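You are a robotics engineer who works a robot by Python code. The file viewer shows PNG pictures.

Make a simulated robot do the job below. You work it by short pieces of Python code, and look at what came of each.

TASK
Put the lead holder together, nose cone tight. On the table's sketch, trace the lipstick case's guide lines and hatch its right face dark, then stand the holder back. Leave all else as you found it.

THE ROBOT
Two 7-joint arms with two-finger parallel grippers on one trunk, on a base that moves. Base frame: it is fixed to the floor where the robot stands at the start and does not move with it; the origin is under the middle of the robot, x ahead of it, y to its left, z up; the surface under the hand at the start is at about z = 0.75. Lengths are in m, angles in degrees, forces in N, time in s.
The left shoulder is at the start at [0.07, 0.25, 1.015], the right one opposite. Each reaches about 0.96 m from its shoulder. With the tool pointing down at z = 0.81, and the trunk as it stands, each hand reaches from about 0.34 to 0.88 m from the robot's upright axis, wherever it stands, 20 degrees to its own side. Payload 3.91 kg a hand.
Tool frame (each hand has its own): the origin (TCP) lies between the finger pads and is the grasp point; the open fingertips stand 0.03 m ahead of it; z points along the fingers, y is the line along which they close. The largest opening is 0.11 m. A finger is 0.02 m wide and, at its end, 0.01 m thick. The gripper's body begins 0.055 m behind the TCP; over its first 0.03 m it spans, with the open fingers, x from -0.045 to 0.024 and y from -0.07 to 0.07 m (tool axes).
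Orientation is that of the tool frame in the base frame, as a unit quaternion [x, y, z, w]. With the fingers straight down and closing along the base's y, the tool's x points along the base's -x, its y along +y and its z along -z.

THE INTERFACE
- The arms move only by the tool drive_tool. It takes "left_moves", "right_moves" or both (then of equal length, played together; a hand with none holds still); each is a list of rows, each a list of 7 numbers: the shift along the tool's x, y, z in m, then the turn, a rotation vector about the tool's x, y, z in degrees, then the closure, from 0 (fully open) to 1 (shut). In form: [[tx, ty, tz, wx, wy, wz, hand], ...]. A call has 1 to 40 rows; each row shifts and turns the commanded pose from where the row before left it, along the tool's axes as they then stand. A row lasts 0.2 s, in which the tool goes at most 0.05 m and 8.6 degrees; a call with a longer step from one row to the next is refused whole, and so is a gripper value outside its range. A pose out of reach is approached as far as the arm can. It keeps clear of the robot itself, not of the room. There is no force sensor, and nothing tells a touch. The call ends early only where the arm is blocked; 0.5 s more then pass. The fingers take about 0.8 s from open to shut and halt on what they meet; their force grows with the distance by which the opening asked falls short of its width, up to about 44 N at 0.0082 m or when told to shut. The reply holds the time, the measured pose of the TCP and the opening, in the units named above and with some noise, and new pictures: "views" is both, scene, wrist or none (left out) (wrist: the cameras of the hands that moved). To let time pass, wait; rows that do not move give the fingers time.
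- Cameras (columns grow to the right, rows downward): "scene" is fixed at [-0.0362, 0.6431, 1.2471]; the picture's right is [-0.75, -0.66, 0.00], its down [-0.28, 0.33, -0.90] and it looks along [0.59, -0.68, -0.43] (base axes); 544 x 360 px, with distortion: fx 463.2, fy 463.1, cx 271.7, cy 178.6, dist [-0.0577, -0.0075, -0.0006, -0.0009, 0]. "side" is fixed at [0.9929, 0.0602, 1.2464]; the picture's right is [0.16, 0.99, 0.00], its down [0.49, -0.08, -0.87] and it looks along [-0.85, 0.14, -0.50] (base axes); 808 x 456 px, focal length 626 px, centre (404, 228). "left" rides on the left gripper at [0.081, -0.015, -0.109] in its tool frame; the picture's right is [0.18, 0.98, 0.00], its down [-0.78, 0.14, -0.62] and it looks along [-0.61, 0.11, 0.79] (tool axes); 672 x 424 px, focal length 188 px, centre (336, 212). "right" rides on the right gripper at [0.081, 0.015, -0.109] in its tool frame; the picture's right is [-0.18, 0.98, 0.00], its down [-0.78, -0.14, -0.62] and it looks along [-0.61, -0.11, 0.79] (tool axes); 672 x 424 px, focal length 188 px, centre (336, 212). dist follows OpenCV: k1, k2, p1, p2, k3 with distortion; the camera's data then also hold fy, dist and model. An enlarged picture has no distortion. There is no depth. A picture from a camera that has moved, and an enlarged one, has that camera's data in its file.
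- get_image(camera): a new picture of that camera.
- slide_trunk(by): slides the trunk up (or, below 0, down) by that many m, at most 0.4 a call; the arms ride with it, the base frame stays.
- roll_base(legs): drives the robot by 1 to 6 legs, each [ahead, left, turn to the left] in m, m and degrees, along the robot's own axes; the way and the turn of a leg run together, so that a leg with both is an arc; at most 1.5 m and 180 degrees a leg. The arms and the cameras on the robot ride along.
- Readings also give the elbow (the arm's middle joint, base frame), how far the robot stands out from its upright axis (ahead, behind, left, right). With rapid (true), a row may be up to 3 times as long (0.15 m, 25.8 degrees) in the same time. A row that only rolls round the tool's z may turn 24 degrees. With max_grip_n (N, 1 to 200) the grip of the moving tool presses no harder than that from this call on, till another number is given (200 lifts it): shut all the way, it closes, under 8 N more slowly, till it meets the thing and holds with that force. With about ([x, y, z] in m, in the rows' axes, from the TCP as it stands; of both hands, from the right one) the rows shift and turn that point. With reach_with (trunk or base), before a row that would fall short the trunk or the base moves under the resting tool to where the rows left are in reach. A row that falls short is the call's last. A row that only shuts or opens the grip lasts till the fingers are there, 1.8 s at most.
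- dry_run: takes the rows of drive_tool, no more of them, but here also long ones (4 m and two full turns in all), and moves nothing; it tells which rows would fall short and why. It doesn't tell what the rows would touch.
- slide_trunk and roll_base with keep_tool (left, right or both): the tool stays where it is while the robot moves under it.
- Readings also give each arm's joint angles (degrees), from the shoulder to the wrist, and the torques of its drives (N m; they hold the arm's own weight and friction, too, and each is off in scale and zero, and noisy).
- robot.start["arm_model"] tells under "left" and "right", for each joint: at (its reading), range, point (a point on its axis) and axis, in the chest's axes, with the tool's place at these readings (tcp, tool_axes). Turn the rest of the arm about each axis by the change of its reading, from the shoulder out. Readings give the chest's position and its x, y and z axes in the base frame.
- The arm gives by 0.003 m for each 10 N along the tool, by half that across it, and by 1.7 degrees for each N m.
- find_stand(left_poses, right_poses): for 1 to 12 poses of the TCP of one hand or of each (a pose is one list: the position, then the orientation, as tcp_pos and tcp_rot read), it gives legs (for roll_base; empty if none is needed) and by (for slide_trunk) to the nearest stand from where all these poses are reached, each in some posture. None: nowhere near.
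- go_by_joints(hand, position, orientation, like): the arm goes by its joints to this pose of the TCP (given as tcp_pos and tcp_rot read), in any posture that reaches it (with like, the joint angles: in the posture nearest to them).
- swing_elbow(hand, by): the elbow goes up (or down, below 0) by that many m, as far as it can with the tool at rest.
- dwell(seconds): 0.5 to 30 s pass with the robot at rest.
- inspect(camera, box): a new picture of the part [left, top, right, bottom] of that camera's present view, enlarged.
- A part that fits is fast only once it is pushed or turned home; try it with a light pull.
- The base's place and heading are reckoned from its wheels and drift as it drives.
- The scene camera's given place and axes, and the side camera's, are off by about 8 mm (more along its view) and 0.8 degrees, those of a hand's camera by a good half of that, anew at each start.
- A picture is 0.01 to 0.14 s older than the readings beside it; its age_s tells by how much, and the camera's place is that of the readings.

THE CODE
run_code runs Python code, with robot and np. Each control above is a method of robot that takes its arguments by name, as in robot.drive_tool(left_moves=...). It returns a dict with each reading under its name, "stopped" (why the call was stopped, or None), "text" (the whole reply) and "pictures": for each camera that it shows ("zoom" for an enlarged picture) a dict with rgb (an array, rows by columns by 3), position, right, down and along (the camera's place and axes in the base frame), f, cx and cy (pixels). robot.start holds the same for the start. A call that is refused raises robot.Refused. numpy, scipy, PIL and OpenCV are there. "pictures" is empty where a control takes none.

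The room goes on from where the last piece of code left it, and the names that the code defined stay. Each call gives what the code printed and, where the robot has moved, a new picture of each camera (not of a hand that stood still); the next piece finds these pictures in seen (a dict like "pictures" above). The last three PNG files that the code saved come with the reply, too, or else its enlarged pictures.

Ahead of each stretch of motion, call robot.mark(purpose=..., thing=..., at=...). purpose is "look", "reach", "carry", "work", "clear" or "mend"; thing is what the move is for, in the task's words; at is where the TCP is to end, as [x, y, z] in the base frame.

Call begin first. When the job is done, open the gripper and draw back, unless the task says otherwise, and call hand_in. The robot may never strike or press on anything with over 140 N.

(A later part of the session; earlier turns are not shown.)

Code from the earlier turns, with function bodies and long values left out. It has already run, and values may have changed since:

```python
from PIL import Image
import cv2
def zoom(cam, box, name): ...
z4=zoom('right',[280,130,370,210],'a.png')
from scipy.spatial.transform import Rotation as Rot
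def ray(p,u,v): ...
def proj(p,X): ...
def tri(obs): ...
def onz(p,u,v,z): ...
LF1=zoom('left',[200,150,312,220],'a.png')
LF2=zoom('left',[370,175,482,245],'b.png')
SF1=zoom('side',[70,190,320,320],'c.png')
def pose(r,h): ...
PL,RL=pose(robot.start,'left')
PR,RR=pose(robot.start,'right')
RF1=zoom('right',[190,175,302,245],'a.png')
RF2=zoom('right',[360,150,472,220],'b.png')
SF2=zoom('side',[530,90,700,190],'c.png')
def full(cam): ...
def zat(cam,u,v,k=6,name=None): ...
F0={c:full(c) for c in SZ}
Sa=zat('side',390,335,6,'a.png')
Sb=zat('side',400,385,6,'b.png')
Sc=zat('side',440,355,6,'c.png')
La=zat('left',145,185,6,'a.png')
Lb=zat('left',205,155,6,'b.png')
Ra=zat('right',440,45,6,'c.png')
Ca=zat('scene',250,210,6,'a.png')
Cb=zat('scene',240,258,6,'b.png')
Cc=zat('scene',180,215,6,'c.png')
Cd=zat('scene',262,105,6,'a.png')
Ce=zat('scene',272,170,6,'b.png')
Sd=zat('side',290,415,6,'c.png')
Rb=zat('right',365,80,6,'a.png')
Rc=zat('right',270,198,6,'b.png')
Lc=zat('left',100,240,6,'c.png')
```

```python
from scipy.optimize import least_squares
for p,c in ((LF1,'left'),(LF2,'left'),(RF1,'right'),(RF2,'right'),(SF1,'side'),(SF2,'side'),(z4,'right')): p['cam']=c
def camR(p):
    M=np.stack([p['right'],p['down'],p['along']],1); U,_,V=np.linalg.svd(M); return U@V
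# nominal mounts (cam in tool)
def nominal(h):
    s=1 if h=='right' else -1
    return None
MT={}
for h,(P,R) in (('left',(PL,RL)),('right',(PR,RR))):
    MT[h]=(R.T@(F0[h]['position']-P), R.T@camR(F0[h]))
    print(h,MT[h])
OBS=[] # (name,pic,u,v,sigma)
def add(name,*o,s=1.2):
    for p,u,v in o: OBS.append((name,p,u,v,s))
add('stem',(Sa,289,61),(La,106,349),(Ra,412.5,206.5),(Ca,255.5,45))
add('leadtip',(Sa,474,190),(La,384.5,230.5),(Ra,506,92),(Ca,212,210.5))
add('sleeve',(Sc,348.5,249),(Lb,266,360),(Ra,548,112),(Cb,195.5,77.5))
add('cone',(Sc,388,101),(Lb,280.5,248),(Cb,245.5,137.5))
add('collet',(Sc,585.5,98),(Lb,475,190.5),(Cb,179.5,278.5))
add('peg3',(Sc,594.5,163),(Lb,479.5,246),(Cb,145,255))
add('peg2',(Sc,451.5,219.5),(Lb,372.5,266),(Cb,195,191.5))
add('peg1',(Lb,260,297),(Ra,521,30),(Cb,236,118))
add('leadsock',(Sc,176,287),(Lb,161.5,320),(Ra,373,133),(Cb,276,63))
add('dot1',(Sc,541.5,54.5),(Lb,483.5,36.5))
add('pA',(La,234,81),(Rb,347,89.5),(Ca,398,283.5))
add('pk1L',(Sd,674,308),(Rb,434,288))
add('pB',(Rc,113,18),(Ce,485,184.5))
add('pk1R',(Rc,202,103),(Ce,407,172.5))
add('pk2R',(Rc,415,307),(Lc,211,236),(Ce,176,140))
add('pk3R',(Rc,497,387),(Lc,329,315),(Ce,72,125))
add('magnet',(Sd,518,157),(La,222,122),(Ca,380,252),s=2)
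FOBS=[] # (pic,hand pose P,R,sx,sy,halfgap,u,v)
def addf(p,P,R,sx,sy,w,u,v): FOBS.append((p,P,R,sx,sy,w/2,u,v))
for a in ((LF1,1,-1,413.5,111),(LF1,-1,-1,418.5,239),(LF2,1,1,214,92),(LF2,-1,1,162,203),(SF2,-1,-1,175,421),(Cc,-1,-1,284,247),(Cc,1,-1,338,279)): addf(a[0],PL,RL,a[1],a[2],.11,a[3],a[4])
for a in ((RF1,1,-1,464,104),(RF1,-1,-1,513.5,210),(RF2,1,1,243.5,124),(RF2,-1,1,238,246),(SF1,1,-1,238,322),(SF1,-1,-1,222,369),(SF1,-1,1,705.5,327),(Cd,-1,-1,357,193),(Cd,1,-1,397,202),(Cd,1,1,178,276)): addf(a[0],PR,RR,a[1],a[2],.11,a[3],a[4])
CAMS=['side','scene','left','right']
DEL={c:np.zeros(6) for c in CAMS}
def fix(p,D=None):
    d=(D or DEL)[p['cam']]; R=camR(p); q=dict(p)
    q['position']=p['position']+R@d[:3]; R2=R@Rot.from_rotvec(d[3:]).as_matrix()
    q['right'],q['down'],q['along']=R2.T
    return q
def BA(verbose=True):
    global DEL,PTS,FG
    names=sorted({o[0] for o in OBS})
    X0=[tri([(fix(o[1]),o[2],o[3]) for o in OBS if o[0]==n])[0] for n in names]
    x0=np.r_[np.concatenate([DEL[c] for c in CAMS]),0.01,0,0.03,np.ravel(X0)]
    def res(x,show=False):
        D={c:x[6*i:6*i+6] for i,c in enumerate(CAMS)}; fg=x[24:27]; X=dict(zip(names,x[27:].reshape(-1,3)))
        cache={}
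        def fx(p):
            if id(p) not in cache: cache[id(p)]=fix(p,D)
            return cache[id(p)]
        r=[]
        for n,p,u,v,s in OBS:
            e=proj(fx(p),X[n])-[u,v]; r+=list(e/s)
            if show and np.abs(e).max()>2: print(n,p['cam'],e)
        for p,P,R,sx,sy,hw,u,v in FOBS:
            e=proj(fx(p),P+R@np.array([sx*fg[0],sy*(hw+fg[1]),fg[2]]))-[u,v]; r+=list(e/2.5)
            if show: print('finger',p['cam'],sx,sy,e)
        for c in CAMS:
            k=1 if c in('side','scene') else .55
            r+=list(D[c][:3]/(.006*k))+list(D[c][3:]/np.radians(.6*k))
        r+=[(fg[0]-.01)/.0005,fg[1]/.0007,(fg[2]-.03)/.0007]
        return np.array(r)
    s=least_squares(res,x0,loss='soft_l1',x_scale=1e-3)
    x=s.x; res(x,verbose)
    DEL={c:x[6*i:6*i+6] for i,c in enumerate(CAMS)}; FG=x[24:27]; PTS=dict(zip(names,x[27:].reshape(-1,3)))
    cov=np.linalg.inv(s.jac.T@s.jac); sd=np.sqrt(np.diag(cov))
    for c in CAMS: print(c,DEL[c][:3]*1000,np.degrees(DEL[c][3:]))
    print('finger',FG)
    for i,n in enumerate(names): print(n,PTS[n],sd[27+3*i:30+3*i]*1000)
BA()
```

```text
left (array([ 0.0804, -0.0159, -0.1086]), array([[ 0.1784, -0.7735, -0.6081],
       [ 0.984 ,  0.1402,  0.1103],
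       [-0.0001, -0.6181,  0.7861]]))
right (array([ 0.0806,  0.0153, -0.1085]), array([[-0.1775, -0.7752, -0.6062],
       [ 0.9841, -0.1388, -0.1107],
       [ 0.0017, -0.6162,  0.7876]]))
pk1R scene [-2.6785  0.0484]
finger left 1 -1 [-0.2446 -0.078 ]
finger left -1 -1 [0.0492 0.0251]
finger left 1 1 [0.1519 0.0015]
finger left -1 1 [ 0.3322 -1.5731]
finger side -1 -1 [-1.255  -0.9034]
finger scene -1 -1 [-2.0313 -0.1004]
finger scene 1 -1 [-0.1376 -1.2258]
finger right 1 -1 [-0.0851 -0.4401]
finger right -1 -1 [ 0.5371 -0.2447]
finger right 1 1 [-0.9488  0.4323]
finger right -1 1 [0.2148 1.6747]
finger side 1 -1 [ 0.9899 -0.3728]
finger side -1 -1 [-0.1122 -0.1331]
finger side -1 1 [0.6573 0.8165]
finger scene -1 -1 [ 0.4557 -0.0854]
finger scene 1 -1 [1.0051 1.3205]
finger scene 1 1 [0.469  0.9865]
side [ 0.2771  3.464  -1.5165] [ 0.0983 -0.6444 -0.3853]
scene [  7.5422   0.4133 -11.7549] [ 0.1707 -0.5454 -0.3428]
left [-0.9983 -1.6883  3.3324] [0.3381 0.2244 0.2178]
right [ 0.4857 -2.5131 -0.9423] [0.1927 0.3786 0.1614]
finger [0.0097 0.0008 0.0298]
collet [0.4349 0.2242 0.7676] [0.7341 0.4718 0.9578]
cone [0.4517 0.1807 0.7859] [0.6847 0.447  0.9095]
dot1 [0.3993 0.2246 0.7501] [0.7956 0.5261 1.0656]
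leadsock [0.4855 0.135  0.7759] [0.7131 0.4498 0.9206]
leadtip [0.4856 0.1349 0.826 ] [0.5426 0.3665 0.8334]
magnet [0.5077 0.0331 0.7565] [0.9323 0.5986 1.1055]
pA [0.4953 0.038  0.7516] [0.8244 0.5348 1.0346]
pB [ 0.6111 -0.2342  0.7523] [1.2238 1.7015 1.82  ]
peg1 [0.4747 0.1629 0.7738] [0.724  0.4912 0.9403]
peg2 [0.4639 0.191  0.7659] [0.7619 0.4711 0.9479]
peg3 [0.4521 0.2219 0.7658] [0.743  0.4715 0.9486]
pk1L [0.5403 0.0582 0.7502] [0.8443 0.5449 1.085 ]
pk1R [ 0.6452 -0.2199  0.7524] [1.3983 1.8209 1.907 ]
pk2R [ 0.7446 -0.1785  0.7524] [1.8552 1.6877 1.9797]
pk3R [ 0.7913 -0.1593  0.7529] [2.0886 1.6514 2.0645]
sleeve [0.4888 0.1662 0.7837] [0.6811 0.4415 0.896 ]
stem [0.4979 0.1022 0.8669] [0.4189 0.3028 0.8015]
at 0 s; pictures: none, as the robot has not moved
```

```python
def onaxis(p,u,v,xy,r=0):
    # height where pixel ray meets the near side (r>0) of a vertical cylinder about xy
    o,d=ray(fix(p),u,v); h=d[:2]/np.linalg.norm(d[:2]); t=((np.array(xy[:2])-o[:2])@h-r)/np.linalg.norm(d[:2]); return (o+t*d)[2]
def width(p,du,X): q=fix(p); return du*((np.array(X)-q['position'])@q['along'])/q['f']
st=PTS['stem']
print('stem OD',width(Sa,323.5-256,st),'bore',width(Sa,306-272,st),width(Sa,310-268,st))
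print('thread bottom',onaxis(Sa,290,119,st,.0055),'band top',onaxis(Sa,293,218,st,.0056),'stem foot',onaxis(Sa,294,243,st,.0056))
print('barrel across corners',width(Sa,346.5-244.5,[*st[:2],.835]),'face',width(Sa,318-267,[*st[:2],.835]))
print('barrel top',onaxis(Sa,293,251,st,.0075))
print('socket corners',width(Sb,325-161,[*st[:2],.78]),'top',onaxis(Sb,238,174,st,.0125),'foot',onaxis(Sb,242,300,st,.0125))
ld=PTS['leadtip']
print('lead d',width(Sc,190.5-160.5,[*ld[:2],.81]),'shoulder',onaxis(Sc,175,135,ld,.0027),'sock OD',width(Sc,209-143,[*ld[:2],.776]),'ID',width(Sc,199-153,[*ld[:2],.776]),'foot',onaxis(Sc,176,383,ld,.006))
s=PTS['sleeve']; print('sleeve OD',width(Sc,394.5-303,s),'ID',width(Sc,381-316,s),'foot',onaxis(Sc,349,385,s,.0083))
c=PTS['cone']; print('cone top OD',width(Sc,413-363,c),'ID',width(Sc,405-371,c),'OD',width(Sc,431-343,c),'shoulder',onaxis(Sc,388,169,c,.0083),'foot',onaxis(Sc,395,241,c,.0083))
k=PTS['collet']; print('collet top OD',width(Sc,608-563,k),'ID',width(Sc,602-570,k),'OD',width(Sc,612-559,k),'foot',onaxis(Sc,584,151,k,.005))
g=PTS['peg3']; print('peg',width(Sc,620-568,g),onaxis(Sc,593,211,g,.0049))
# hex orientation
a=onz(fix(Sb),197,174,.7855);b=onz(fix(Sb),280,174,.7855);print(a,b,np.degrees(np.arctan2(*(b-a)[1::-1])))
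a=onz(fix(Sa),267,251,.8355);b=onz(fix(Sa),318,251,.8355);print(a,b,np.degrees(np.arctan2(*(b-a)[1::-1])))
d=PTS['peg3']-st;print(np.degrees(np.arctan2(d[1],d[0])))
# lamp
print('lamp base',onz(fix(F0['right']),523,228,.76))
zoom('side',[455,325,495,350],'a.png'); zoom('left',[215,140,245,165],'b.png'); zoom('side',[355,295,395,345],'c.png');
```

```text
stem OD 0.011170784091196576 bore 0.005626765320010127 0.0069507101011889805
thread bottom 0.8591450565044485 band top 0.8383364396795867 stem foot 0.8329483456146869
barrel across corners 0.01731236416970264 face 0.00865618208485132
barrel top 0.8328140692899273
socket corners 0.029034985117380473 top 0.787583523116768 foot 0.7577961068938353
lead d 0.005309717424811327 shoulder 0.8137032883607414 sock OD 0.01197977042761315 ID 0.008349536964700074 foot 0.7583154326854903
sleeve OD 0.016545589028879835 ID 0.011753697124340866 foot 0.7586364688052568
cone top OD 0.009476147759446553 ID 0.006443780476423656 OD 0.016678020056625935 shoulder 0.7763251646055588 foot 0.7586462489975911
collet top OD 0.00887835987036586 ID 0.006313500352260167 OD 0.010456734958430901 foot 0.7583796077121674
peg 0.010062834950059408 0.7580252435737778
[0.507  0.0935 0.7855] [0.5092 0.1078 0.7855] 81.4649396004835
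[0.5079 0.0966 0.8355] [0.5092 0.105  0.8355] 81.46646896537062
110.93525378345261
lamp base [0.8863 0.3923 0.76  ]
at 0 s; pictures: a.png, b.png, c.png
```

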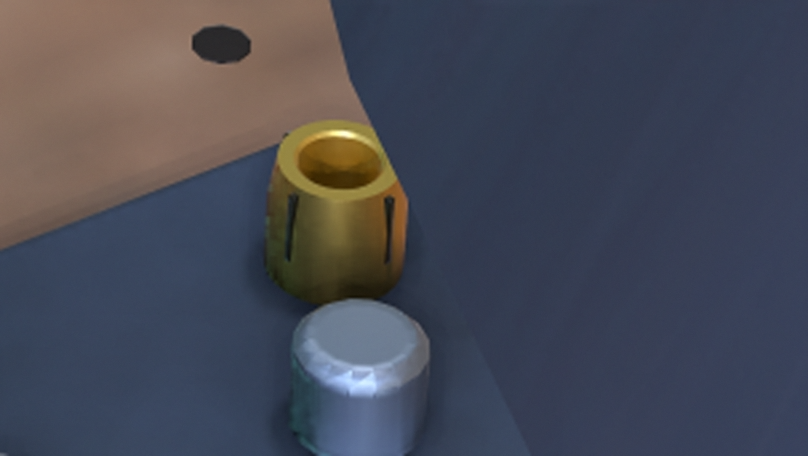

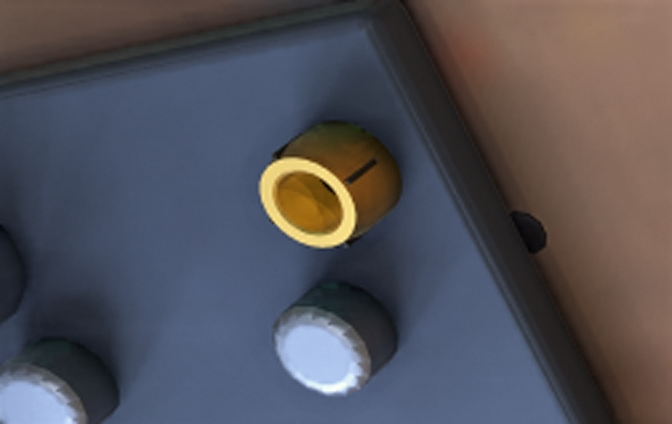

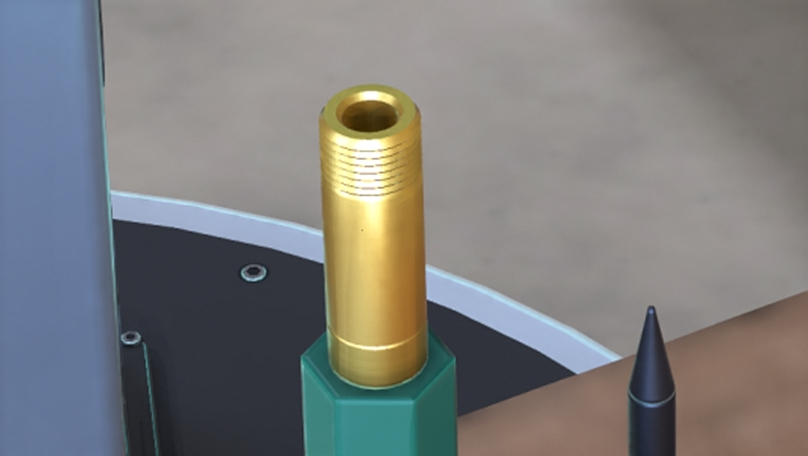

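```python
def ortho(p,c,ang,size,res,z):
    # picture up = direction ang (deg) on the table
    a=np.radians(ang); up=np.array([np.cos(a),np.sin(a),0]); rt=np.array([np.sin(a),-np.cos(a),0])
    W,H=int(size[0]/res),int(size[1]/res)
    U,V=np.meshgrid((np.arange(W)-W/2)*res,(H/2-np.arange(H))*res)
    X=np.array([c[0],c[1],z])+U[...,None]*rt+V[...,None]*up
    uv=proj(fix(p),X).astype(np.float32)
    return cv2.remap(p['rgb'],uv[...,0],uv[...,1],cv2.INTER_CUBIC)
Rk=zat('right',322,170,6)
print(onz(fix(z4),403,354,.751),onz(fix(z4),215,95,.751),onz(fix(z4),295,203,.751))
d=PTS['pB']-PTS['pA'];print(np.degrees(np.arctan2(d[1],d[0])),np.linalg.norm(d))
c=(.65,-.052)
ims=[ortho(p,c,23,(.08,.16),.0002,.751) for p in (Rk,Lc,Ce)]
Image.fromarray(np.hstack(ims)).save('a.png')
```

```text
[ 0.7197 -0.0437  0.751 ] [ 0.6014 -0.0901  0.751 ] [ 0.6459 -0.0721  0.751 ]
-66.93953092811715 0.295852493696126
at 0 s; pictures: a.png
```

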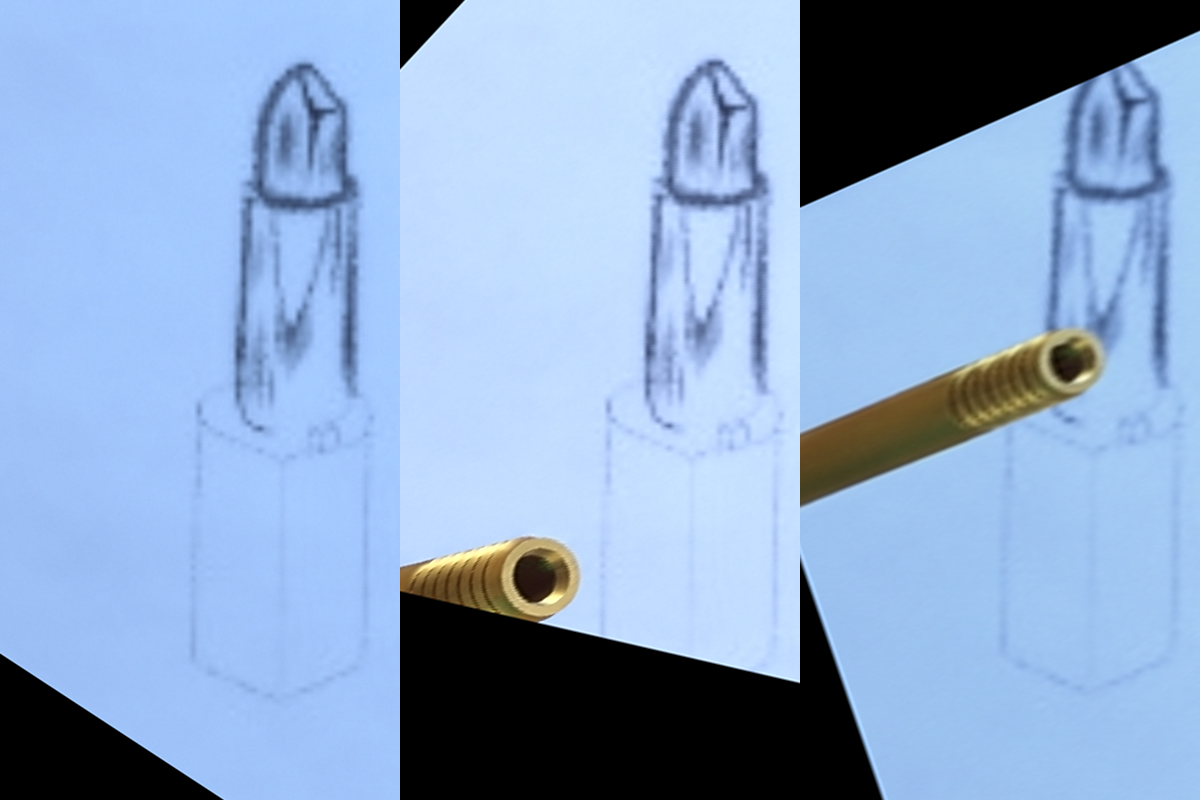

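```python
AM=robot.start['arm_model']['right']
CH=np.array(robot.start['chest position']); CA=np.array(robot.start['chest axes']).T
def fk(q,dz=0,allp=False):
    T=np.eye(4); pts=[]
    for i in range(7):
        a=np.array(AM['axis'][i]);a=a/np.linalg.norm(a);p=np.array(AM['point'][i])
        pts.append((T@np.r_[p,1])[:3])
        R=Rot.from_rotvec(a*np.radians(q[i]-AM['at'][i])).as_matrix()
        M=np.eye(4);M[:3,:3]=R;M[:3,3]=p-R@p;T=T@M
    P=(T@np.r_[AM['tcp'],1])[:3];R=T[:3,:3]@np.array(AM['tool_axes']).T
    o=CH+[0,0,dz]
    if allp: return o+CA@P,CA@R,[o+CA@p for p in pts]
    return o+CA@P,CA@R
RG=np.array(AM['range'])
def ik(P,R,q0,dz=0,w=1e-3):
    q0=np.array(q0,float)
    def f(q):
        p,r=fk(q,dz); return np.r_[(p-P)*1000,np.degrees(Rot.from_matrix(r@R.T).as_rotvec())*3,(q-q0)*w*10]
    s=least_squares(f,np.clip(q0,RG[:,0]+1.01,RG[:,1]-1.01),bounds=(RG[:,0]+1,RG[:,1]-1))
    return s.x,np.linalg.norm(s.fun[:6])
print(fk(AM['at']))
def Rdown(ax):
    a=np.radians(ax);x=np.array([np.cos(a),np.sin(a),0]);z=np.array([0,0,-1.]);return np.stack([x,np.cross(z,x),z],1)
def Rside(az,pitch,roll=0):
    a=np.radians(az);b=np.radians(pitch);z=np.array([np.cos(a)*np.cos(b),np.sin(a)*np.cos(b),-np.sin(b)]);x=np.array([np.cos(a)*np.sin(b),np.sin(a)*np.sin(b),np.cos(b)])
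    return np.stack([x,np.cross(z,x),z],1)@Rot.from_euler('z',roll,degrees=True).as_matrix()
np.set_printoptions(precision=4,suppress=True,linewidth=150)
q0=np.array(AM['at'])
def show(nm,P,R,q,dz=0):
    q,e=ik(np.array(P),R,q,dz); pts=fk(q,dz,True)[2]; print(nm,q.round(0),round(e,2),'elbow',pts[3].round(3),'wrist',pts[5].round(3)); return q
q=show('sleeve',[.4888,.1662,.806],Rdown(111),q0)
q=show('stem',[.498,.102,.93],Rdown(111),q)
q=show('collet',[.435,.224,.79],Rdown(172),q)
q=show('stem',[.498,.102,.95],Rdown(172),q)
for az in (21.4,81.4):
  for pitch in (0,10,20):
    R=Rside(az,pitch); qq=show(f'grasp {az} {pitch}',np.array([.498,.102,.815])-.018*R[:,2],R,q)
    for az2 in (20,50,80):
        for roll in (1,-1):
            q2=qq.copy(); q2[6]+=180*roll
            if abs(q2[6])>200: continue
            R=Rside(az2,35,180); show(f'   draw {az2} {roll}',np.array([.625,-.08,.751])-.09*R[:,0]-.018*R[:,2],R,q2)
```

```text
(array([ 0.5751, -0.0265,  0.9946]), array([[-1.    ,  0.    ,  0.0024],
       [-0.    ,  1.    ,  0.0004],
       [-0.0024,  0.0004, -1.    ]]))
sleeve [  75.   -5.  -76.   86. -107.  104.  -23.] 0.0 elbow [ 0.455 -0.194  0.915] wrist [0.489 0.166 0.996]
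stem [ 83.   1. -67.  92. -96. 113. -22.] 0.0 elbow [ 0.47  -0.238  0.975] wrist [0.498 0.102 1.12 ]
collet [  77.  -13.  -83.   84. -104.   99.  -77.] 0.0 elbow [ 0.448 -0.143  0.93 ] wrist [0.435 0.224 0.98 ]
stem [ 88.   2. -69.  91. -91. 111. -83.] 0.0 elbow [ 0.472 -0.244  1.009] wrist [0.498 0.102 1.14 ]
grasp 21.4 0 [ -18.  -22.  -30.  120. -163.   21.  -43.] 31.97 elbow [-0.023 -0.091  0.66 ] wrist [ 0.314 -0.001  0.783]
   draw 20 1 [  28.   -5.  -11.  111. -163.   84.  171.] 31.21 elbow [ 0.274 -0.214  0.671] wrist [ 0.526 -0.158  0.938]
   draw 50 1 [  31.   -2.  -10.  107. -146.   89.  156.] 0.0 elbow [ 0.293 -0.23   0.682] wrist [ 0.549 -0.171  0.944]
   draw 80 1 [  38.    7.  -15.   97. -116.   94.  140.] 0.0 elbow [ 0.331 -0.292  0.713] wrist [ 0.604 -0.197  0.944]
grasp 21.4 10 [ -16.  -22.  -28.  123. -163.   33.  -40.] 52.76 elbow [-0.011 -0.091  0.656] wrist [ 0.323 -0.021  0.801]
   draw 20 1 [  28.   -5.  -11.  111. -163.   84.  171.] 31.21 elbow [ 0.274 -0.214  0.671] wrist [ 0.526 -0.158  0.938]
   draw 50 1 [  31.   -4.   -9.  107. -147.   90.  155.] 0.0 elbow [ 0.291 -0.217  0.682] wrist [ 0.549 -0.171  0.944]
   draw 80 1 [  37.    4.  -12.   97. -119.   97.  138.] 0.0 elbow [ 0.328 -0.273  0.709] wrist [ 0.604 -0.197  0.944]
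grasp 21.4 20 [ 107.   -2. -125.  125. -163.   86.  130.] 0.04 elbow [ 0.456 -0.219  1.121] wrist [0.316 0.031 0.886]
   draw 20 -1 [ 119.   21. -138.  112. -154.   41.  -64.] 0.0 elbow [ 0.409 -0.381  1.187] wrist [ 0.513 -0.121  0.944]
   draw 50 -1 [ 115.   30. -135.  107. -163.   11.  -84.] 0.0 elbow [ 0.397 -0.436  1.154] wrist [ 0.549 -0.171  0.944]
   draw 80 -1 [ 115.   28. -139.   97. -163.  -23. -101.] 0.01 elbow [ 0.403 -0.425  1.156] wrist [ 0.604 -0.197  0.944]
grasp 81.4 0 [  16.    7.  -29.  112. -101.   54.  -49.] 0.0 elbow [ 0.199 -0.287  0.637] wrist [ 0.467 -0.104  0.815]
   draw 20 1 [  28.   -5.  -11.  111. -163.   84.  171.] 31.21 elbow [ 0.274 -0.214  0.671] wrist [ 0.526 -0.158  0.938]
   draw 50 1 [  35.   12.  -23.  107. -136.   79.  169.] 0.0 elbow [ 0.313 -0.328  0.705] wrist [ 0.549 -0.171  0.944]
   draw 80 1 [  43.   20.  -29.   97. -104.   80.  145.] 0.0 elbow [ 0.344 -0.376  0.75 ] wrist [ 0.604 -0.197  0.944]
grasp 81.4 10 [  20.    7.  -30.  114. -111.   61.  -38.] 0.0 elbow [ 0.222 -0.288  0.646] wrist [ 0.467 -0.101  0.851]
   draw 20 1 [  28.   -5.  -11.  111. -163.   84.  171.] 31.21 elbow [ 0.274 -0.214  0.671] wrist [ 0.526 -0.158  0.938]
   draw 50 1 [  35.   12.  -23.  107. -136.   79.  169.] 0.0 elbow [ 0.313 -0.328  0.705] wrist [ 0.549 -0.171  0.944]
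   draw 80 1 [  42.   18.  -27.   97. -106.   82.  144.] 0.0 elbow [ 0.342 -0.363  0.742] wrist [ 0.604 -0.197  0.944]
grasp 81.4 20 [  25.    8.  -33.  115. -118.   69.  -29.] 0.0 elbow [ 0.255 -0.295  0.662] wrist [ 0.469 -0.091  0.886]
   draw 20 1 [  28.   -5.  -11.  111. -163.   84.  171.] 31.21 elbow [ 0.274 -0.214  0.671] wrist [ 0.526 -0.158  0.938]
   draw 50 1 [  36.   13.  -24.  107. -136.   78.  170.] 0.0 elbow [ 0.314 -0.335  0.708] wrist [ 0.549 -0.171  0.944]
   draw 80 1 [  42.   17.  -26.   97. -107.   83.  144.] 0.0 elbow [ 0.341 -0.358  0.739] wrist [ 0.604 -0.197  0.944]
at 0 s; pictures: none, as the robot has not moved
```

```python
from scipy.spatial.transform import Slerp
from scipy.interpolate import PchipInterpolator
CMD=dict(P=PR.copy(),R=RR.copy(),g=0.0)
LOG=[]
def rows_of(poses,P=None,R=None):
    P=CMD['P'] if P is None else P; R=CMD['R'] if R is None else R; rows=[]
    for p,r,g in poses:
        rows.append([*(R.T@(p-P)),*np.degrees(Rot.from_matrix(R.T@r).as_rotvec()),float(np.clip(g,0,1))]); P,R=p,r
    return [[float(v) for v in r] for r in rows]
def plan(wps,v=.035,w=7.0,ease=True,start=None):
    # wps: list of (P,R or None,g or None); smooth path through them
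    s0=start or (CMD['P'],CMD['R'],CMD['g'])
    Ps=[s0[0]];Rs=[s0[1]];gs=[s0[2]]
    for p,r,g in wps:
        Ps.append(np.array(p,float));Rs.append(Rs[-1] if r is None else r);gs.append(gs[-1] if g is None else g)
    c=[0]
    for i in range(1,len(Ps)):
        c.append(c[-1]+max(np.linalg.norm(Ps[i]-Ps[i-1])/v,np.degrees(Rot.from_matrix(Rs[i-1].T@Rs[i]).magnitude())/w,1e-3))
    c=np.array(c); fp=PchipInterpolator(c,np.array(Ps)); sl=Slerp(c,Rot.from_matrix(np.array(Rs)))
    n=int(np.ceil(c[-1]))
    st=np.ones(n) if not ease or n<3 else np.r_[.5,np.ones(n-1),.6,.25]
    t=np.minimum(np.cumsum(st)/st.sum()*c[-1],c[-1])
    return [(fp(x),sl(x).as_matrix(),float(np.interp(x,c,gs))) for x in t]
def run(poses,quiet=False,**kw):
    global LAST
    for i in range(0,len(poses),40):
        ch=poses[i:i+40]
        LAST=r=robot.drive_tool(right_moves=rows_of(ch),**kw)
        CMD['P'],CMD['R'],CMD['g']=np.array(ch[-1][0]),ch[-1][1],ch[-1][2]
        P,R=pose(r,'right'); LOG.append((dict(CMD),r))
        if not quiet or r['stopped']:
            print('t',r['time_s'],'stopped',r['stopped'],'P',P,'err mm',((P-CMD['P'])*1000).round(1),'rot err',np.degrees(Rot.from_matrix(R@CMD['R'].T).as_rotvec()).round(2),'w',r['right_gripper_width'])
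            print('   q',r['right_joint angles'],'tq',r['right_joint torques'],'elbow',r['right_elbow'])
        if r['stopped']: print(r['text']); raise RuntimeError('stopped')
    return r
def G(w): return 1-w/.11
def dry(poses): print(robot.dry_run(right_moves=rows_of(poses))['text'])
s=PTS['sleeve']
ps=plan([([.52,.11,.945],Rdown(130),G(.045)),([s[0],s[1]-.002,.905],Rdown(111),G(.030)),([s[0],s[1],.835],None,G(.028))])
print(len(ps)); dry(ps)
robot.mark(purpose='reach',thing="lead holder's sleeve",at=[s[0],s[1],.8065])
r=run(ps)
print(r['text'])
```

```text
14
every row is in reach
t 4.2 stopped None P [0.4876 0.1648 0.8355] err mm [-1.2 -1.4  0.5] rot err [ 0.06 -0.32 -0.22] w 0.0285
   q [94.2, -3.2, -92.8, 87.5, -86.1, 86.9, -20.4] tq [22.93, 3.08, 11.49, 3.41, -0.13, -0.45, -0.27] elbow [0.4657, -0.2107, 1.042]
time_s: 4.2
left_tcp_pos: [0.3767, 0.3927, 0.9635]
left_tcp_rot: [0.0, 1.0, -0.001, -0.002]
left_gripper_width: 0.1101
left_joint angles: [62.8, 79.2, -33.8, 130.1, 106.0, -115.4, 52.1]
left_joint torques: [10.65, 7.7, 7.06, -1.49, 0.09, 0.06, 0.07]
left_elbow: [0.1565, 0.6393, 0.9949]
right_tcp_pos: [0.4876, 0.1648, 0.8355]
right_tcp_rot: [0.568, 0.823, 0.002, 0.002]
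right_gripper_width: 0.0285
right_joint angles: [94.2, -3.2, -92.8, 87.5, -86.1, 86.9, -20.4]
right_joint torques: [22.93, 3.08, 11.49, 3.41, -0.13, -0.45, -0.27]
right_elbow: [0.4657, -0.2107, 1.042]
right joints allow a turn about the tool's z of: [190.0, -150.0]
trunk travel left (down, up): [-0.45, 0.49]
robot x, y, heading: [0.0016, 0.0034, -0.0]
stands out: [0.549, 0.29, 0.723, 0.311]
chest position: [0.0037, 0.0022, 1.0165]
chest axes: [[1.0, 0.0, -0.0033], [0.0, 1.0, -0.0021], [0.0033, 0.0021, 1.0]]
at 4 s; pictures: scene, right, side
```

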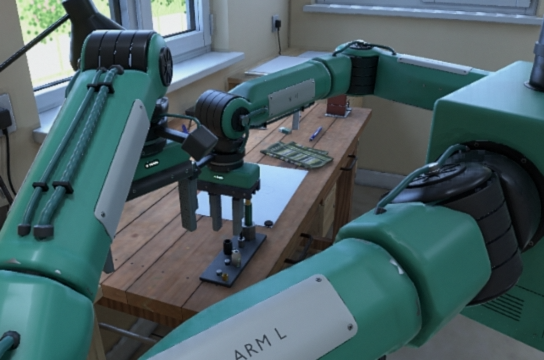

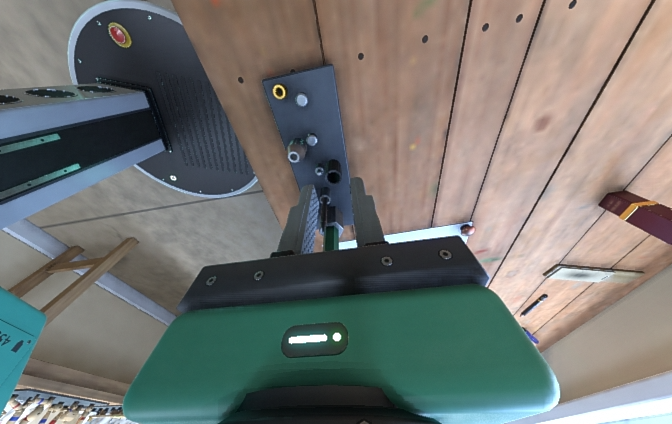

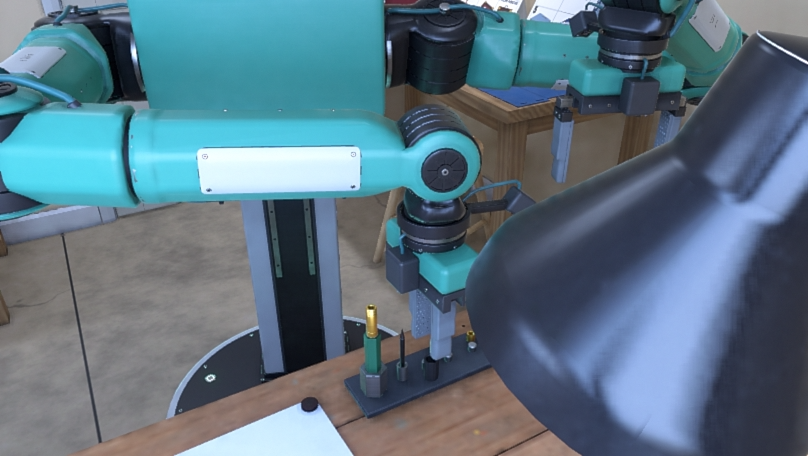

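```python
P1,R1=pose(LAST,'right')
R1a=zat('right',325,178,6,'a.png'); R1b=zat('right',290,105,6,'b.png'); S1=zat('side',425,350,6,'c.png')
for p in (R1a,R1b):
    for n in ('sleeve','cone','collet','peg1','peg2','peg3','leadsock','dot1'): print(n,proj(fix(p),PTS[n]))
    print()
for p in (R1a,S1):
  for sx in (1,-1):
    for sy in (1,-1): print(p['cam'],sx,sy,proj(fix(p),P1+R1@np.array([sx*FG[0],sy*(.0285/2+FG[1]),FG[2]])))
print(R1.T@(R1a['position']-P1), R1.T@camR(R1a))
```

```text
sleeve [389.063  206.2185]
cone [154.3159  82.6816]
collet [  65.6497 -306.113 ]
peg1 [301.6655 181.944 ]
peg2 [258.4514 -16.7117]
peg3 [ 196.7757 -260.2868]
leadsock [340.3581 337.0634]
dot1 [-164.4278 -376.7081]

sleeve [598.063  642.1185]
cone [363.3159 518.5816]
collet [274.6497 129.787 ]
peg1 [510.6655 617.844 ]
peg2 [467.4514 419.1883]
peg3 [405.7757 175.6132]
leadsock [549.3581 772.9634]
dot1 [44.5722 59.1919]

right 1 1 [476.019  207.7481]
right 1 -1 [261.3132 242.8998]
right -1 1 [493.9692 324.5153]
right -1 -1 [293.838  355.0604]
side 1 1 [524.3303 212.8373]
side 1 -1 [434.9264 117.7292]
side -1 1 [430.6903 248.823 ]
side -1 -1 [343.373  151.3388]
[ 0.0794  0.0159 -0.1089] [[-0.1783 -0.7767 -0.6041]
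 [ 0.984  -0.1403 -0.11  ]
 [ 0.0007 -0.6141  0.7893]]
at 4 s; pictures: a.png, b.png, c.png
```

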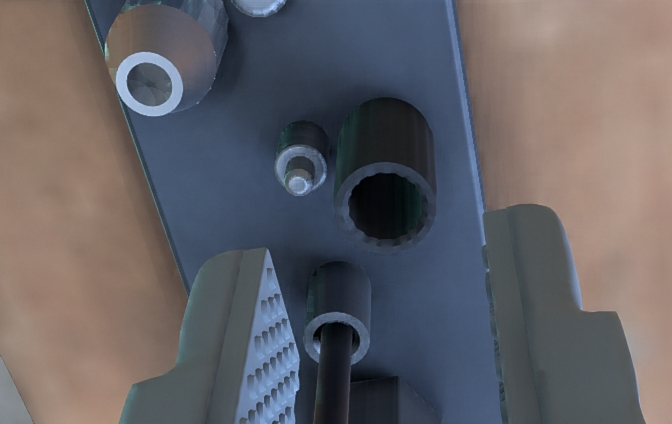

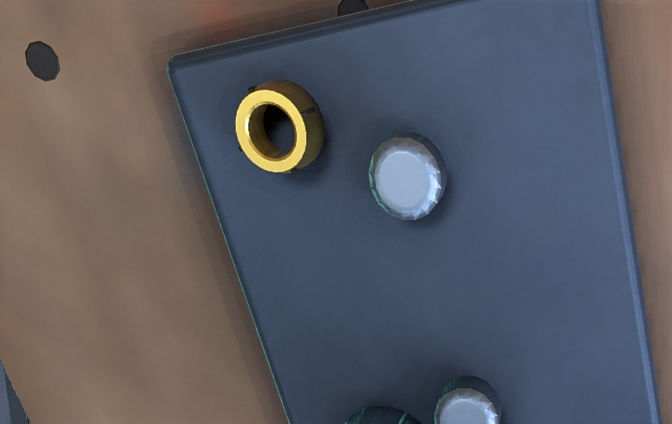

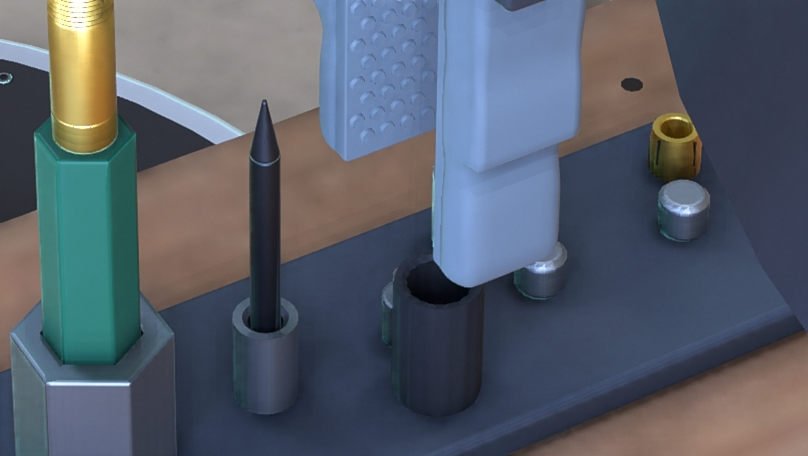

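```python
def mount(s):
    ph=np.radians(10.26)*s; t=np.radians(38.0)
    rad=np.array([np.cos(ph),np.sin(ph),0]); rt=np.array([-np.sin(ph),np.cos(ph),0]); al=-np.sin(t)*rad+np.array([0,0,np.cos(t)])
    return .082*rad+[0,0,-.1088], np.stack([rt,np.cross(al,rt),al],1)
MN={'right':mount(1),'left':mount(-1)}
def tool(p):
    t,Rm=MN[p['cam']]; R=camR(p)@Rm.T; return p['position']-R@t,R
Fl=full('left');Fl['cam']='left'
print('left cam now',Fl['position'],Fl['along'],'before',F0['left']['position'],F0['left']['along'])
for p,(P,R) in ((F0['left'],(PL,RL)),(Fl,pose(LAST,'left')),(F0['right'],(PR,RR)),(R1a,(P1,R1))):
    a,b=tool(p); print(a,(a-P)*1000,np.degrees(Rot.from_matrix(b@R.T).as_rotvec()))
TL0=tool(F0['left']);TR0=tool(F0['right']);T1=tool(R1a)
FOBS=[(p,*(TL0 if P is PL else TR0),sx,sy,hw,u,v) for p,P,R,sx,sy,hw,u,v in FOBS]
add('sleeve',(R1a,386,208));add('cone',(R1a,149.5,84));add('peg1',(R1a,299.5,184));add('leadsock',(R1a,337,339))
add('collet',(R1b,271.5,131));add('peg3',(R1b,404.5,178));add('dot1',(R1b,42.5,61))
addf(R1a,*T1,1,1,.0285,484,213);addf(R1a,*T1,1,-1,.0285,267,248);addf(S1,*T1,-1,-1,.0285,346,160);addf(S1,*T1,-1,1,.0285,433.5,258)
BA()
```

```text
left cam now [0.2969 0.3772 1.0726] [ 0.6042  0.108  -0.7895] before [0.2965 0.3767 1.0727] [ 0.605   0.1087 -0.7888]
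[0.3771 0.3912 0.9638] [ 0.5743 -1.2263  0.0976] [ 0.034  -0.1709  0.0153]
[0.3774 0.3916 0.9636] [ 0.6625 -1.1236  0.1021] [-0.0162 -0.112   0.014 ]
[ 0.5777 -0.0246  0.9919] [ 0.1274  0.5522 -0.2003] [-0.101  -0.0249  0.0353]
[0.4891 0.1643 0.8354] [ 1.5424 -0.5113 -0.0636] [ 0.1071  0.0595 -0.0116]
pk1R scene [-2.7103  0.0494]
finger left 1 -1 [-0.3955  0.5303]
finger left -1 -1 [-0.2979 -0.1396]
finger left 1 1 [-0.3029  0.4831]
finger left -1 1 [ 0.4312 -1.7238]
finger side -1 -1 [-1.5685 -0.7962]
finger scene -1 -1 [-1.5344 -0.1727]
finger scene 1 -1 [-0.0728 -1.2164]
finger right 1 -1 [-0.1324 -0.5844]
finger right -1 -1 [ 0.0606 -0.924 ]
finger right 1 1 [-0.373  -0.1742]
finger right -1 1 [0.7923 0.3309]
finger side 1 -1 [ 0.5715 -0.0228]
finger side -1 -1 [-0.4124 -0.0727]
finger side -1 1 [1.6663 1.5351]
finger scene -1 -1 [ 0.4429 -0.5165]
finger scene 1 -1 [0.7032 0.8926]
finger scene 1 1 [-0.1379  1.365 ]
finger right 1 1 [-1.6045 -0.5076]
finger right 1 -1 [ 1.8851 -0.8895]
finger side -1 -1 [-2.0427 -1.2921]
finger side -1 1 [-2.4299 -1.6699]
side [-0.0834  3.7043  0.5954] [ 0.1065 -0.632  -0.4169]
scene [ 7.6557 -0.8368 -9.1214] [ 0.1037 -0.5721 -0.3834]
left [-2.4681 -1.2486  3.848 ] [0.3708 0.2905 0.2375]
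right [ 0.9177 -2.3182 -0.2687] [0.2704 0.3977 0.1021]
finger [0.0096 0.0007 0.0298]
collet [0.4351 0.2238 0.7682] [0.2357 0.2216 0.8239]
cone [0.4518 0.1805 0.7864] [0.2262 0.2373 0.8048]
dot1 [0.3998 0.2241 0.7508] [0.3119 0.2445 0.882 ]
leadsock [0.4856 0.1349 0.7764] [0.2213 0.2296 0.7926]
leadtip [0.4857 0.1347 0.8263] [0.2106 0.2184 0.7701]
magnet [0.5078 0.0334 0.757 ] [0.5653 0.4117 0.9571]
pA [0.4954 0.0382 0.7521] [0.32   0.355  0.8924]
pB [ 0.6113 -0.2334  0.7523] [0.8196 1.2632 1.5161]
peg1 [0.4749 0.1627 0.7743] [0.2192 0.2485 0.8179]
peg2 [0.464  0.1907 0.7665] [0.3338 0.2697 0.8276]
peg3 [0.4524 0.2214 0.7664] [0.2337 0.2176 0.8303]
pk1L [0.5402 0.0583 0.7508] [0.3563 0.3659 0.9438]
pk1R [ 0.6453 -0.2191  0.7525] [0.9979 1.3651 1.5823]
pk2R [ 0.7443 -0.1776  0.7524] [1.2398 1.1796 1.4835]
pk3R [ 0.7908 -0.1583  0.7529] [1.4213 1.1495 1.5428]
sleeve [0.4888 0.166  0.7842] [0.2001 0.2198 0.7884]
stem [0.4981 0.1021 0.8671] [0.2023 0.2069 0.7573]
at 4 s; pictures: none, as the robot has not moved
```

```python
def now():
    p=full('right');p['cam']='right';return tool(p)
def sync():
    P,R=now();CMD['P'],CMD['R']=P,R;return P,R
def rep(tag=''):
    P,R=now();print(tag,'cam pose',P,'err',((P-CMD['P'])*1000).round(2),'rot',np.degrees(Rot.from_matrix(R@CMD['R'].T).as_rotvec()).round(2));return P,R
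def hold(gs): return [(CMD['P'],CMD['R'],g) for g in gs]
sync()
s=PTS['sleeve']
ps=plan([([s[0],s[1],.822],Rdown(111),G(.025)),([s[0],s[1],.8065],None,G(.024))],v=.012)
run(ps); rep()
A=zat('right',325,192,6,'a.png'); B=zat('side',425,350,6,'b.png')
```

```text
t 5.6 stopped None P [0.4862 0.168  0.8075] err mm [-2.6  2.   1. ] rot err [-0.38  0.26  0.19] w 0.0247
   q [92.2, -4.0, -94.7, 86.7, -87.5, 85.6, -20.6] tq [22.22, 2.99, 11.14, 3.32, -0.27, -0.57, -0.34] elbow [0.4675, -0.2023, 1.031]
 cam pose [0.4861 0.1684 0.8089] err [-2.76  2.38  2.36] rot [-0.38  0.3   0.18]
at 6 s; pictures: scene, right, side, a.png, b.png
```

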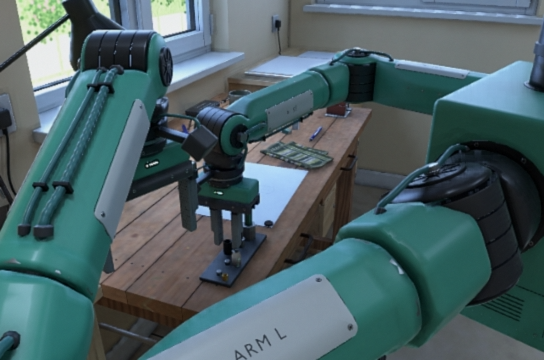

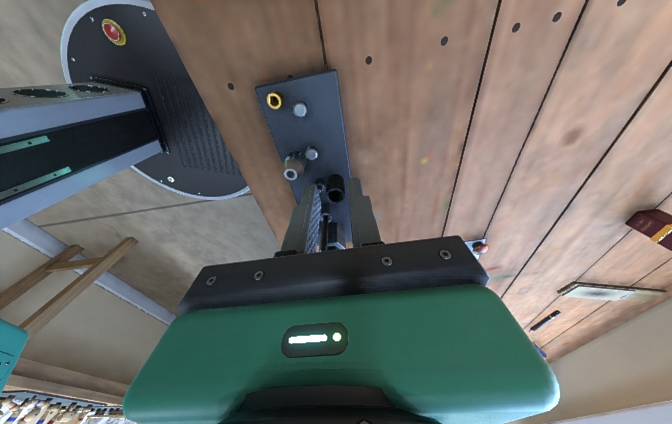

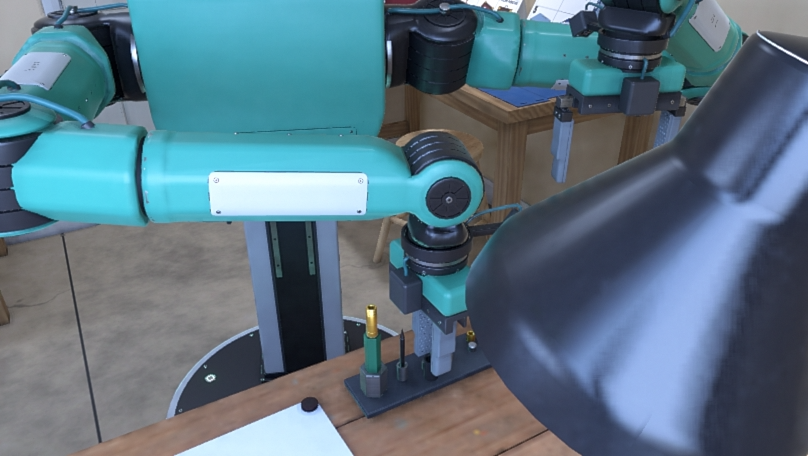

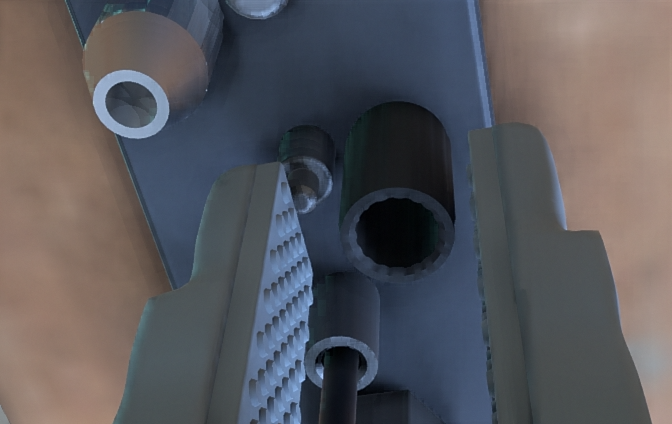

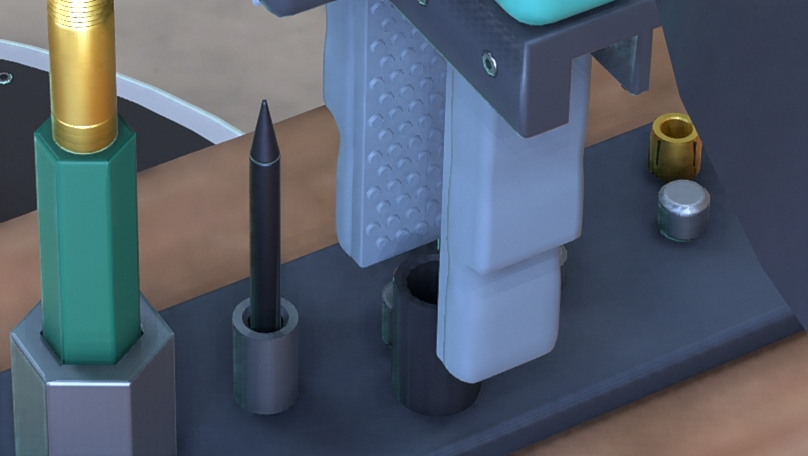

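```python
T2=tool(A)
for n,uv in (('sleeve',(397.5,236)),('cone',(131.5,104)),('peg1',(304,202)),('leadsock',(342,364))): print(n,proj(fix(A),PTS[n]),uv)
for sx,sy,uv in ((-1,-1,(362,267)),(-1,1,(437,355))): print(proj(fix(B),T2[0]+T2[1]@np.array([sx*FG[0],sy*(.0247/2+FG[1]),FG[2]])),uv)
for i in range(4):
    r=robot.get_image(camera='right'); print(r['pictures']['right']['position'],r['pictures']['right']['along'],r['pictures']['right']['age_s'])
print(seen['right']['position'],A['position'])
print(LAST['text'])
print(np.array(rows_of(ps,*T1)))
print(fk(LAST['right_joint angles'])[0],fk(LOG[0][1]['right_joint angles'])[0])
```

```text
sleeve [404.361 240.9  ] (397.5, 236)
cone [140.9955 110.6387] (131.5, 104)
peg1 [307.4711 206.6438] (304, 202)
leadsock [347.5996 367.4962] (342, 364)
[364.9313 263.3285] (362, 267)
[440.4512 350.4063] (437, 355)
[0.4711 0.2496 0.9172] [ 0.1126 -0.6097 -0.7846] 0.031
[0.4711 0.2496 0.9172] [ 0.1126 -0.6097 -0.7846] 0.031
[0.4711 0.2496 0.9172] [ 0.1126 -0.6097 -0.7846] 0.031
[0.4711 0.2496 0.9172] [ 0.1126 -0.6097 -0.7846] 0.031
[0.4711 0.2496 0.9172] [0.4711 0.2496 0.9172]
time_s: 5.6
left_tcp_pos: [0.3767, 0.3928, 0.9635]
left_tcp_rot: [0.0, 1.0, -0.001, -0.002]
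left_gripper_width: 0.1101
left_joint angles: [62.8, 79.2, -33.8, 130.1, 106.0, -115.4, 52.1]
left_joint torques: [10.85, 8.17, 6.57, -1.54, 0.04, 0.05, 0.14]
left_elbow: [0.155, 0.6446, 0.9915]
right_tcp_pos: [0.4862, 0.168, 0.8075]
right_tcp_rot: [0.565, 0.825, -0.004, 0.0]
right_gripper_width: 0.0247
right_joint angles: [92.2, -4.0, -94.7, 86.7, -87.5, 85.6, -20.6]
right_joint torques: [22.22, 2.99, 11.14, 3.32, -0.27, -0.57, -0.34]
right_elbow: [0.4675, -0.2023, 1.031]
right joints allow a turn about the tool's z of: [190.0, -150.0]
trunk travel left (down, up): [-0.45, 0.49]
robot x, y, heading: [0.0016, 0.0034, -0.0]
stands out: [0.548, 0.29, 0.723, 0.311]
chest position: [0.0037, 0.0022, 1.0165]
chest axes: [[1.0, 0.0, -0.0033], [0.0, 1.0, -0.0022], [0.0033, 0.0022, 1.0]]
[[ 0.0008  0.0001  0.0043  0.0964 -0.0199 -0.0754  0.7542]
 [ 0.0009  0.0001  0.0086  0.1928 -0.0398 -0.1507  0.7716]
 [ 0.     -0.      0.0087  0.012  -0.0025 -0.0094  0.7775]
 [ 0.      0.      0.0052  0.      0.      0.      0.7805]
 [ 0.      0.      0.0022  0.      0.      0.      0.7818]]
[0.4854 0.1658 0.809 ] [0.4868 0.163  0.8363]
at 6 s; pictures: none, as the robot has not moved
```

```python
POSE={}  # key -> dict(P0,R0,d)
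def key(p): return (p['cam'],)+tuple(np.round(p['position'],4))
def reg(p,r=None):
    k=key(p)
    if k not in POSE:
        P,R=tool(p)
        if r is not None:
            P2,R2=pose(r,p['cam']); P=(P+P2)/2; R=Rot.from_matrix([R,R2]).mean().as_matrix()
        POSE[k]=dict(P0=P,R0=R,d=np.zeros(6))
    return k
def tp(k,d=None):
    o=POSE[k]; d=o['d'] if d is None else d
    return o['P0']+d[:3],Rot.from_rotvec(d[3:]).as_matrix()@o['R0']
def fix(p,D=None,dp=None):
    d=(D or DEL)[p['cam']]; q=dict(p)
    if p['cam'] in MN:
        k=reg(p); P,R=tp(k,None if dp is None else dp.get(k)); t,Rm=MN[p['cam']]; pos=P+R@t; R=R@Rm
    else: pos=p['position'];R=camR(p)
    q['position']=pos+R@d[:3]; R2=R@Rot.from_rotvec(d[3:]).as_matrix()
    q['right'],q['down'],q['along']=R2.T
    return q
kL0=reg(F0['left'],robot.start);kR0=reg(F0['right'],robot.start);k1=reg(R1a,LOG[0][1]);k2=reg(A,LAST)
def kof(P): return kL0 if P is TL0[0] else kR0 if P is TR0[0] else k1
FOBS=[(p,kof(P),sx,sy,hw,u,v) for p,P,R,sx,sy,hw,u,v in FOBS]
def addf(p,k,sx,sy,w,u,v): FOBS.append((p,k,sx,sy,w/2,u,v))
def BA(verbose=True):
    global DEL,PTS,FG
    names=sorted({o[0] for o in OBS}); ks=sorted({key(o[1]) for o in OBS if o[1]['cam'] in MN}|{o[1] for o in FOBS})
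    X0=[PTS[n] if n in PTS else tri([(fix(o[1]),o[2],o[3]) for o in OBS if o[0]==n])[0] for n in names]
    x0=np.r_[np.concatenate([DEL[c] for c in CAMS]),FG,np.ravel([POSE[k]['d'] for k in ks]),np.ravel(X0)]; n0=27+6*len(ks)
    def res(x,show=False):
        D={c:x[6*i:6*i+6] for i,c in enumerate(CAMS)}; fg=x[24:27]; X=dict(zip(names,x[n0:].reshape(-1,3))); dp=dict(zip(ks,x[27:n0].reshape(-1,6)))
        cache={}; TP={k:tp(k,dp[k]) for k in ks}
        def fx(p):
            if id(p) not in cache: cache[id(p)]=fix(p,D,dp)
            return cache[id(p)]
        r=[]
        for n,p,u,v,s in OBS:
            e=proj(fx(p),X[n])-[u,v]; r+=list(e/s)
            if show and np.abs(e).max()>2: print(n,p['cam'],e)
        for p,k,sx,sy,hw,u,v in FOBS:
            P,R=TP[k]; e=proj(fx(p),P+R@np.array([sx*fg[0],sy*(hw+fg[1]),fg[2]]))-[u,v]; r+=list(e/2)
            if show and np.abs(e).max()>2: print('finger',p['cam'],sx,sy,e)
        for c in CAMS:
            k=1 if c in('side','scene') else .55
            r+=list(D[c][:3]/(.006*k))+list(D[c][3:]/np.radians(.6*k))
        for k in ks: r+=list(dp[k][:3]/.0005)+list(dp[k][3:]/np.radians(.12))
        r+=[(fg[0]-.01)/.0005,fg[1]/.0007,(fg[2]-.03)/.0007]
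        return np.array(r)
    s=least_squares(res,x0,loss='soft_l1',x_scale=1e-3,max_nfev=25)
    x=s.x; res(x,True)
    DEL={c:x[6*i:6*i+6] for i,c in enumerate(CAMS)}; FG=x[24:27]; PTS.update(zip(names,x[n0:].reshape(-1,3)))
    for k,d in zip(ks,x[27:n0].reshape(-1,6)): POSE[k]['d']=d; print(k[0],tp(k)[0],(d[:3]*1000).round(2),np.degrees(d[3:]).round(2))
    if verbose:
        for c in CAMS: print(c,DEL[c][:3]*1000,np.degrees(DEL[c][3:]))
        print('finger',FG)
        for n in names: print(n,PTS[n])
for n,uv in (('sleeve',(397.5,236)),('cone',(131.5,104)),('peg1',(304,202)),('leadsock',(342,364))): add(n,(A,*uv))
addf(B,k2,-1,-1,.0247,362,267);addf(B,k2,-1,1,.0247,437,355);addf(A,k2,1,1,.0247,469.5,131);addf(A,k2,1,-1,.0247,281,162)
import time;t=time.time();BA();print(time.time()-t)
P,R=tp(k2);print('sleeve in tool',R.T@(PTS['sleeve']-P),'tilt',np.degrees(Rot.from_matrix(R@Rdown(111).T).as_rotvec()))
P,R=tp(k1);print('tilt1',np.degrees(Rot.from_matrix(R@Rdown(111).T).as_rotvec()))
```

```text
pk1R scene [-2.5921  0.0493]
peg1 right [-2.0696 -0.1079]
left [0.3767 0.392  0.9636] [-0.05  0.24 -0.13] [ 0.07  0.03 -0.03]
right [0.4864 0.1678 0.8084] [ 0.31 -0.37  0.24] [-0.01  0.01 -0.  ]
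right [0.4886 0.1646 0.8352] [ 0.22  0.04 -0.24] [-0.01  0.03  0.06]
right [ 0.5771 -0.0249  0.9921] [-0.57  0.04  0.13] [ 0.05  0.02 -0.  ]
side [ 0.2472  3.4764 -0.1748] [ 0.116  -0.644  -0.3464]
scene [  6.5993  -0.5263 -11.4427] [ 0.1039 -0.4666 -0.4113]
left [-2.1315 -1.2864  3.5007] [0.3447 0.1813 0.1947]
right [ 1.4552 -2.4387 -0.4872] [0.238  0.2213 0.0668]
finger [0.0096 0.0008 0.0298]
collet [0.4344 0.2241 0.7678]
cone [0.451  0.1807 0.786 ]
dot1 [0.3989 0.2244 0.7503]
leadsock [0.4849 0.135  0.776 ]
leadtip [0.4851 0.1349 0.8261]
magnet [0.507  0.0332 0.7566]
pA [0.4946 0.0381 0.7517]
pB [ 0.6103 -0.2343  0.7521]
peg1 [0.4743 0.1629 0.7739]
peg2 [0.4634 0.1909 0.766 ]
peg3 [0.4518 0.2217 0.766 ]
pk1L [0.5395 0.0582 0.7504]
pk1R [ 0.6444 -0.2201  0.7522]
pk2R [ 0.7439 -0.1788  0.7519]
pk3R [ 0.7906 -0.1595  0.7522]
sleeve [0.4882 0.1661 0.7838]
stem [0.4974 0.1023 0.8669]
6.58111047744751
sleeve in tool [-0.0021  0.0012  0.0246] tilt [-0.3849  0.2869  0.1817]
tilt1 [ 0.1061 -0.2623 -0.167 ]
at 6 s; pictures: none, as the robot has not moved
```

```python
Pn=CMD['P']+CMD['R']@np.array([-.0018,.0011,.0012])
ps=[(Pn,CMD['R'],G(.024)),(Pn,CMD['R'],G(.0205)),(Pn,CMD['R'],G(.017)),(Pn,CMD['R'],G(.013)),(Pn,CMD['R'],G(.006)),(Pn,CMD['R'],G(.006))]
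run(ps); rep()
A=zat('right',325,192,6,'a.png'); B=zat('side',425,350,6,'b.png')
```

```text
t 7.2 stopped None P [0.4888 0.1662 0.8079] err mm [-1.7  1.5  2.6] rot err [-0.19  0.13  0.1 ] w 0.015
   q [92.1, -3.7, -94.8, 86.8, -87.7, 85.3, -20.8] tq [22.75, 1.92, 11.37, 3.62, -0.2, -0.5, -0.29] elbow [0.4675, -0.2061, 1.03]
 cam pose [0.4881 0.1662 0.8067] err [-2.44  1.49  1.36] rot [-0.28  0.13 -0.05]
at 7 s; pictures: scene, right, side, a.png, b.png
```

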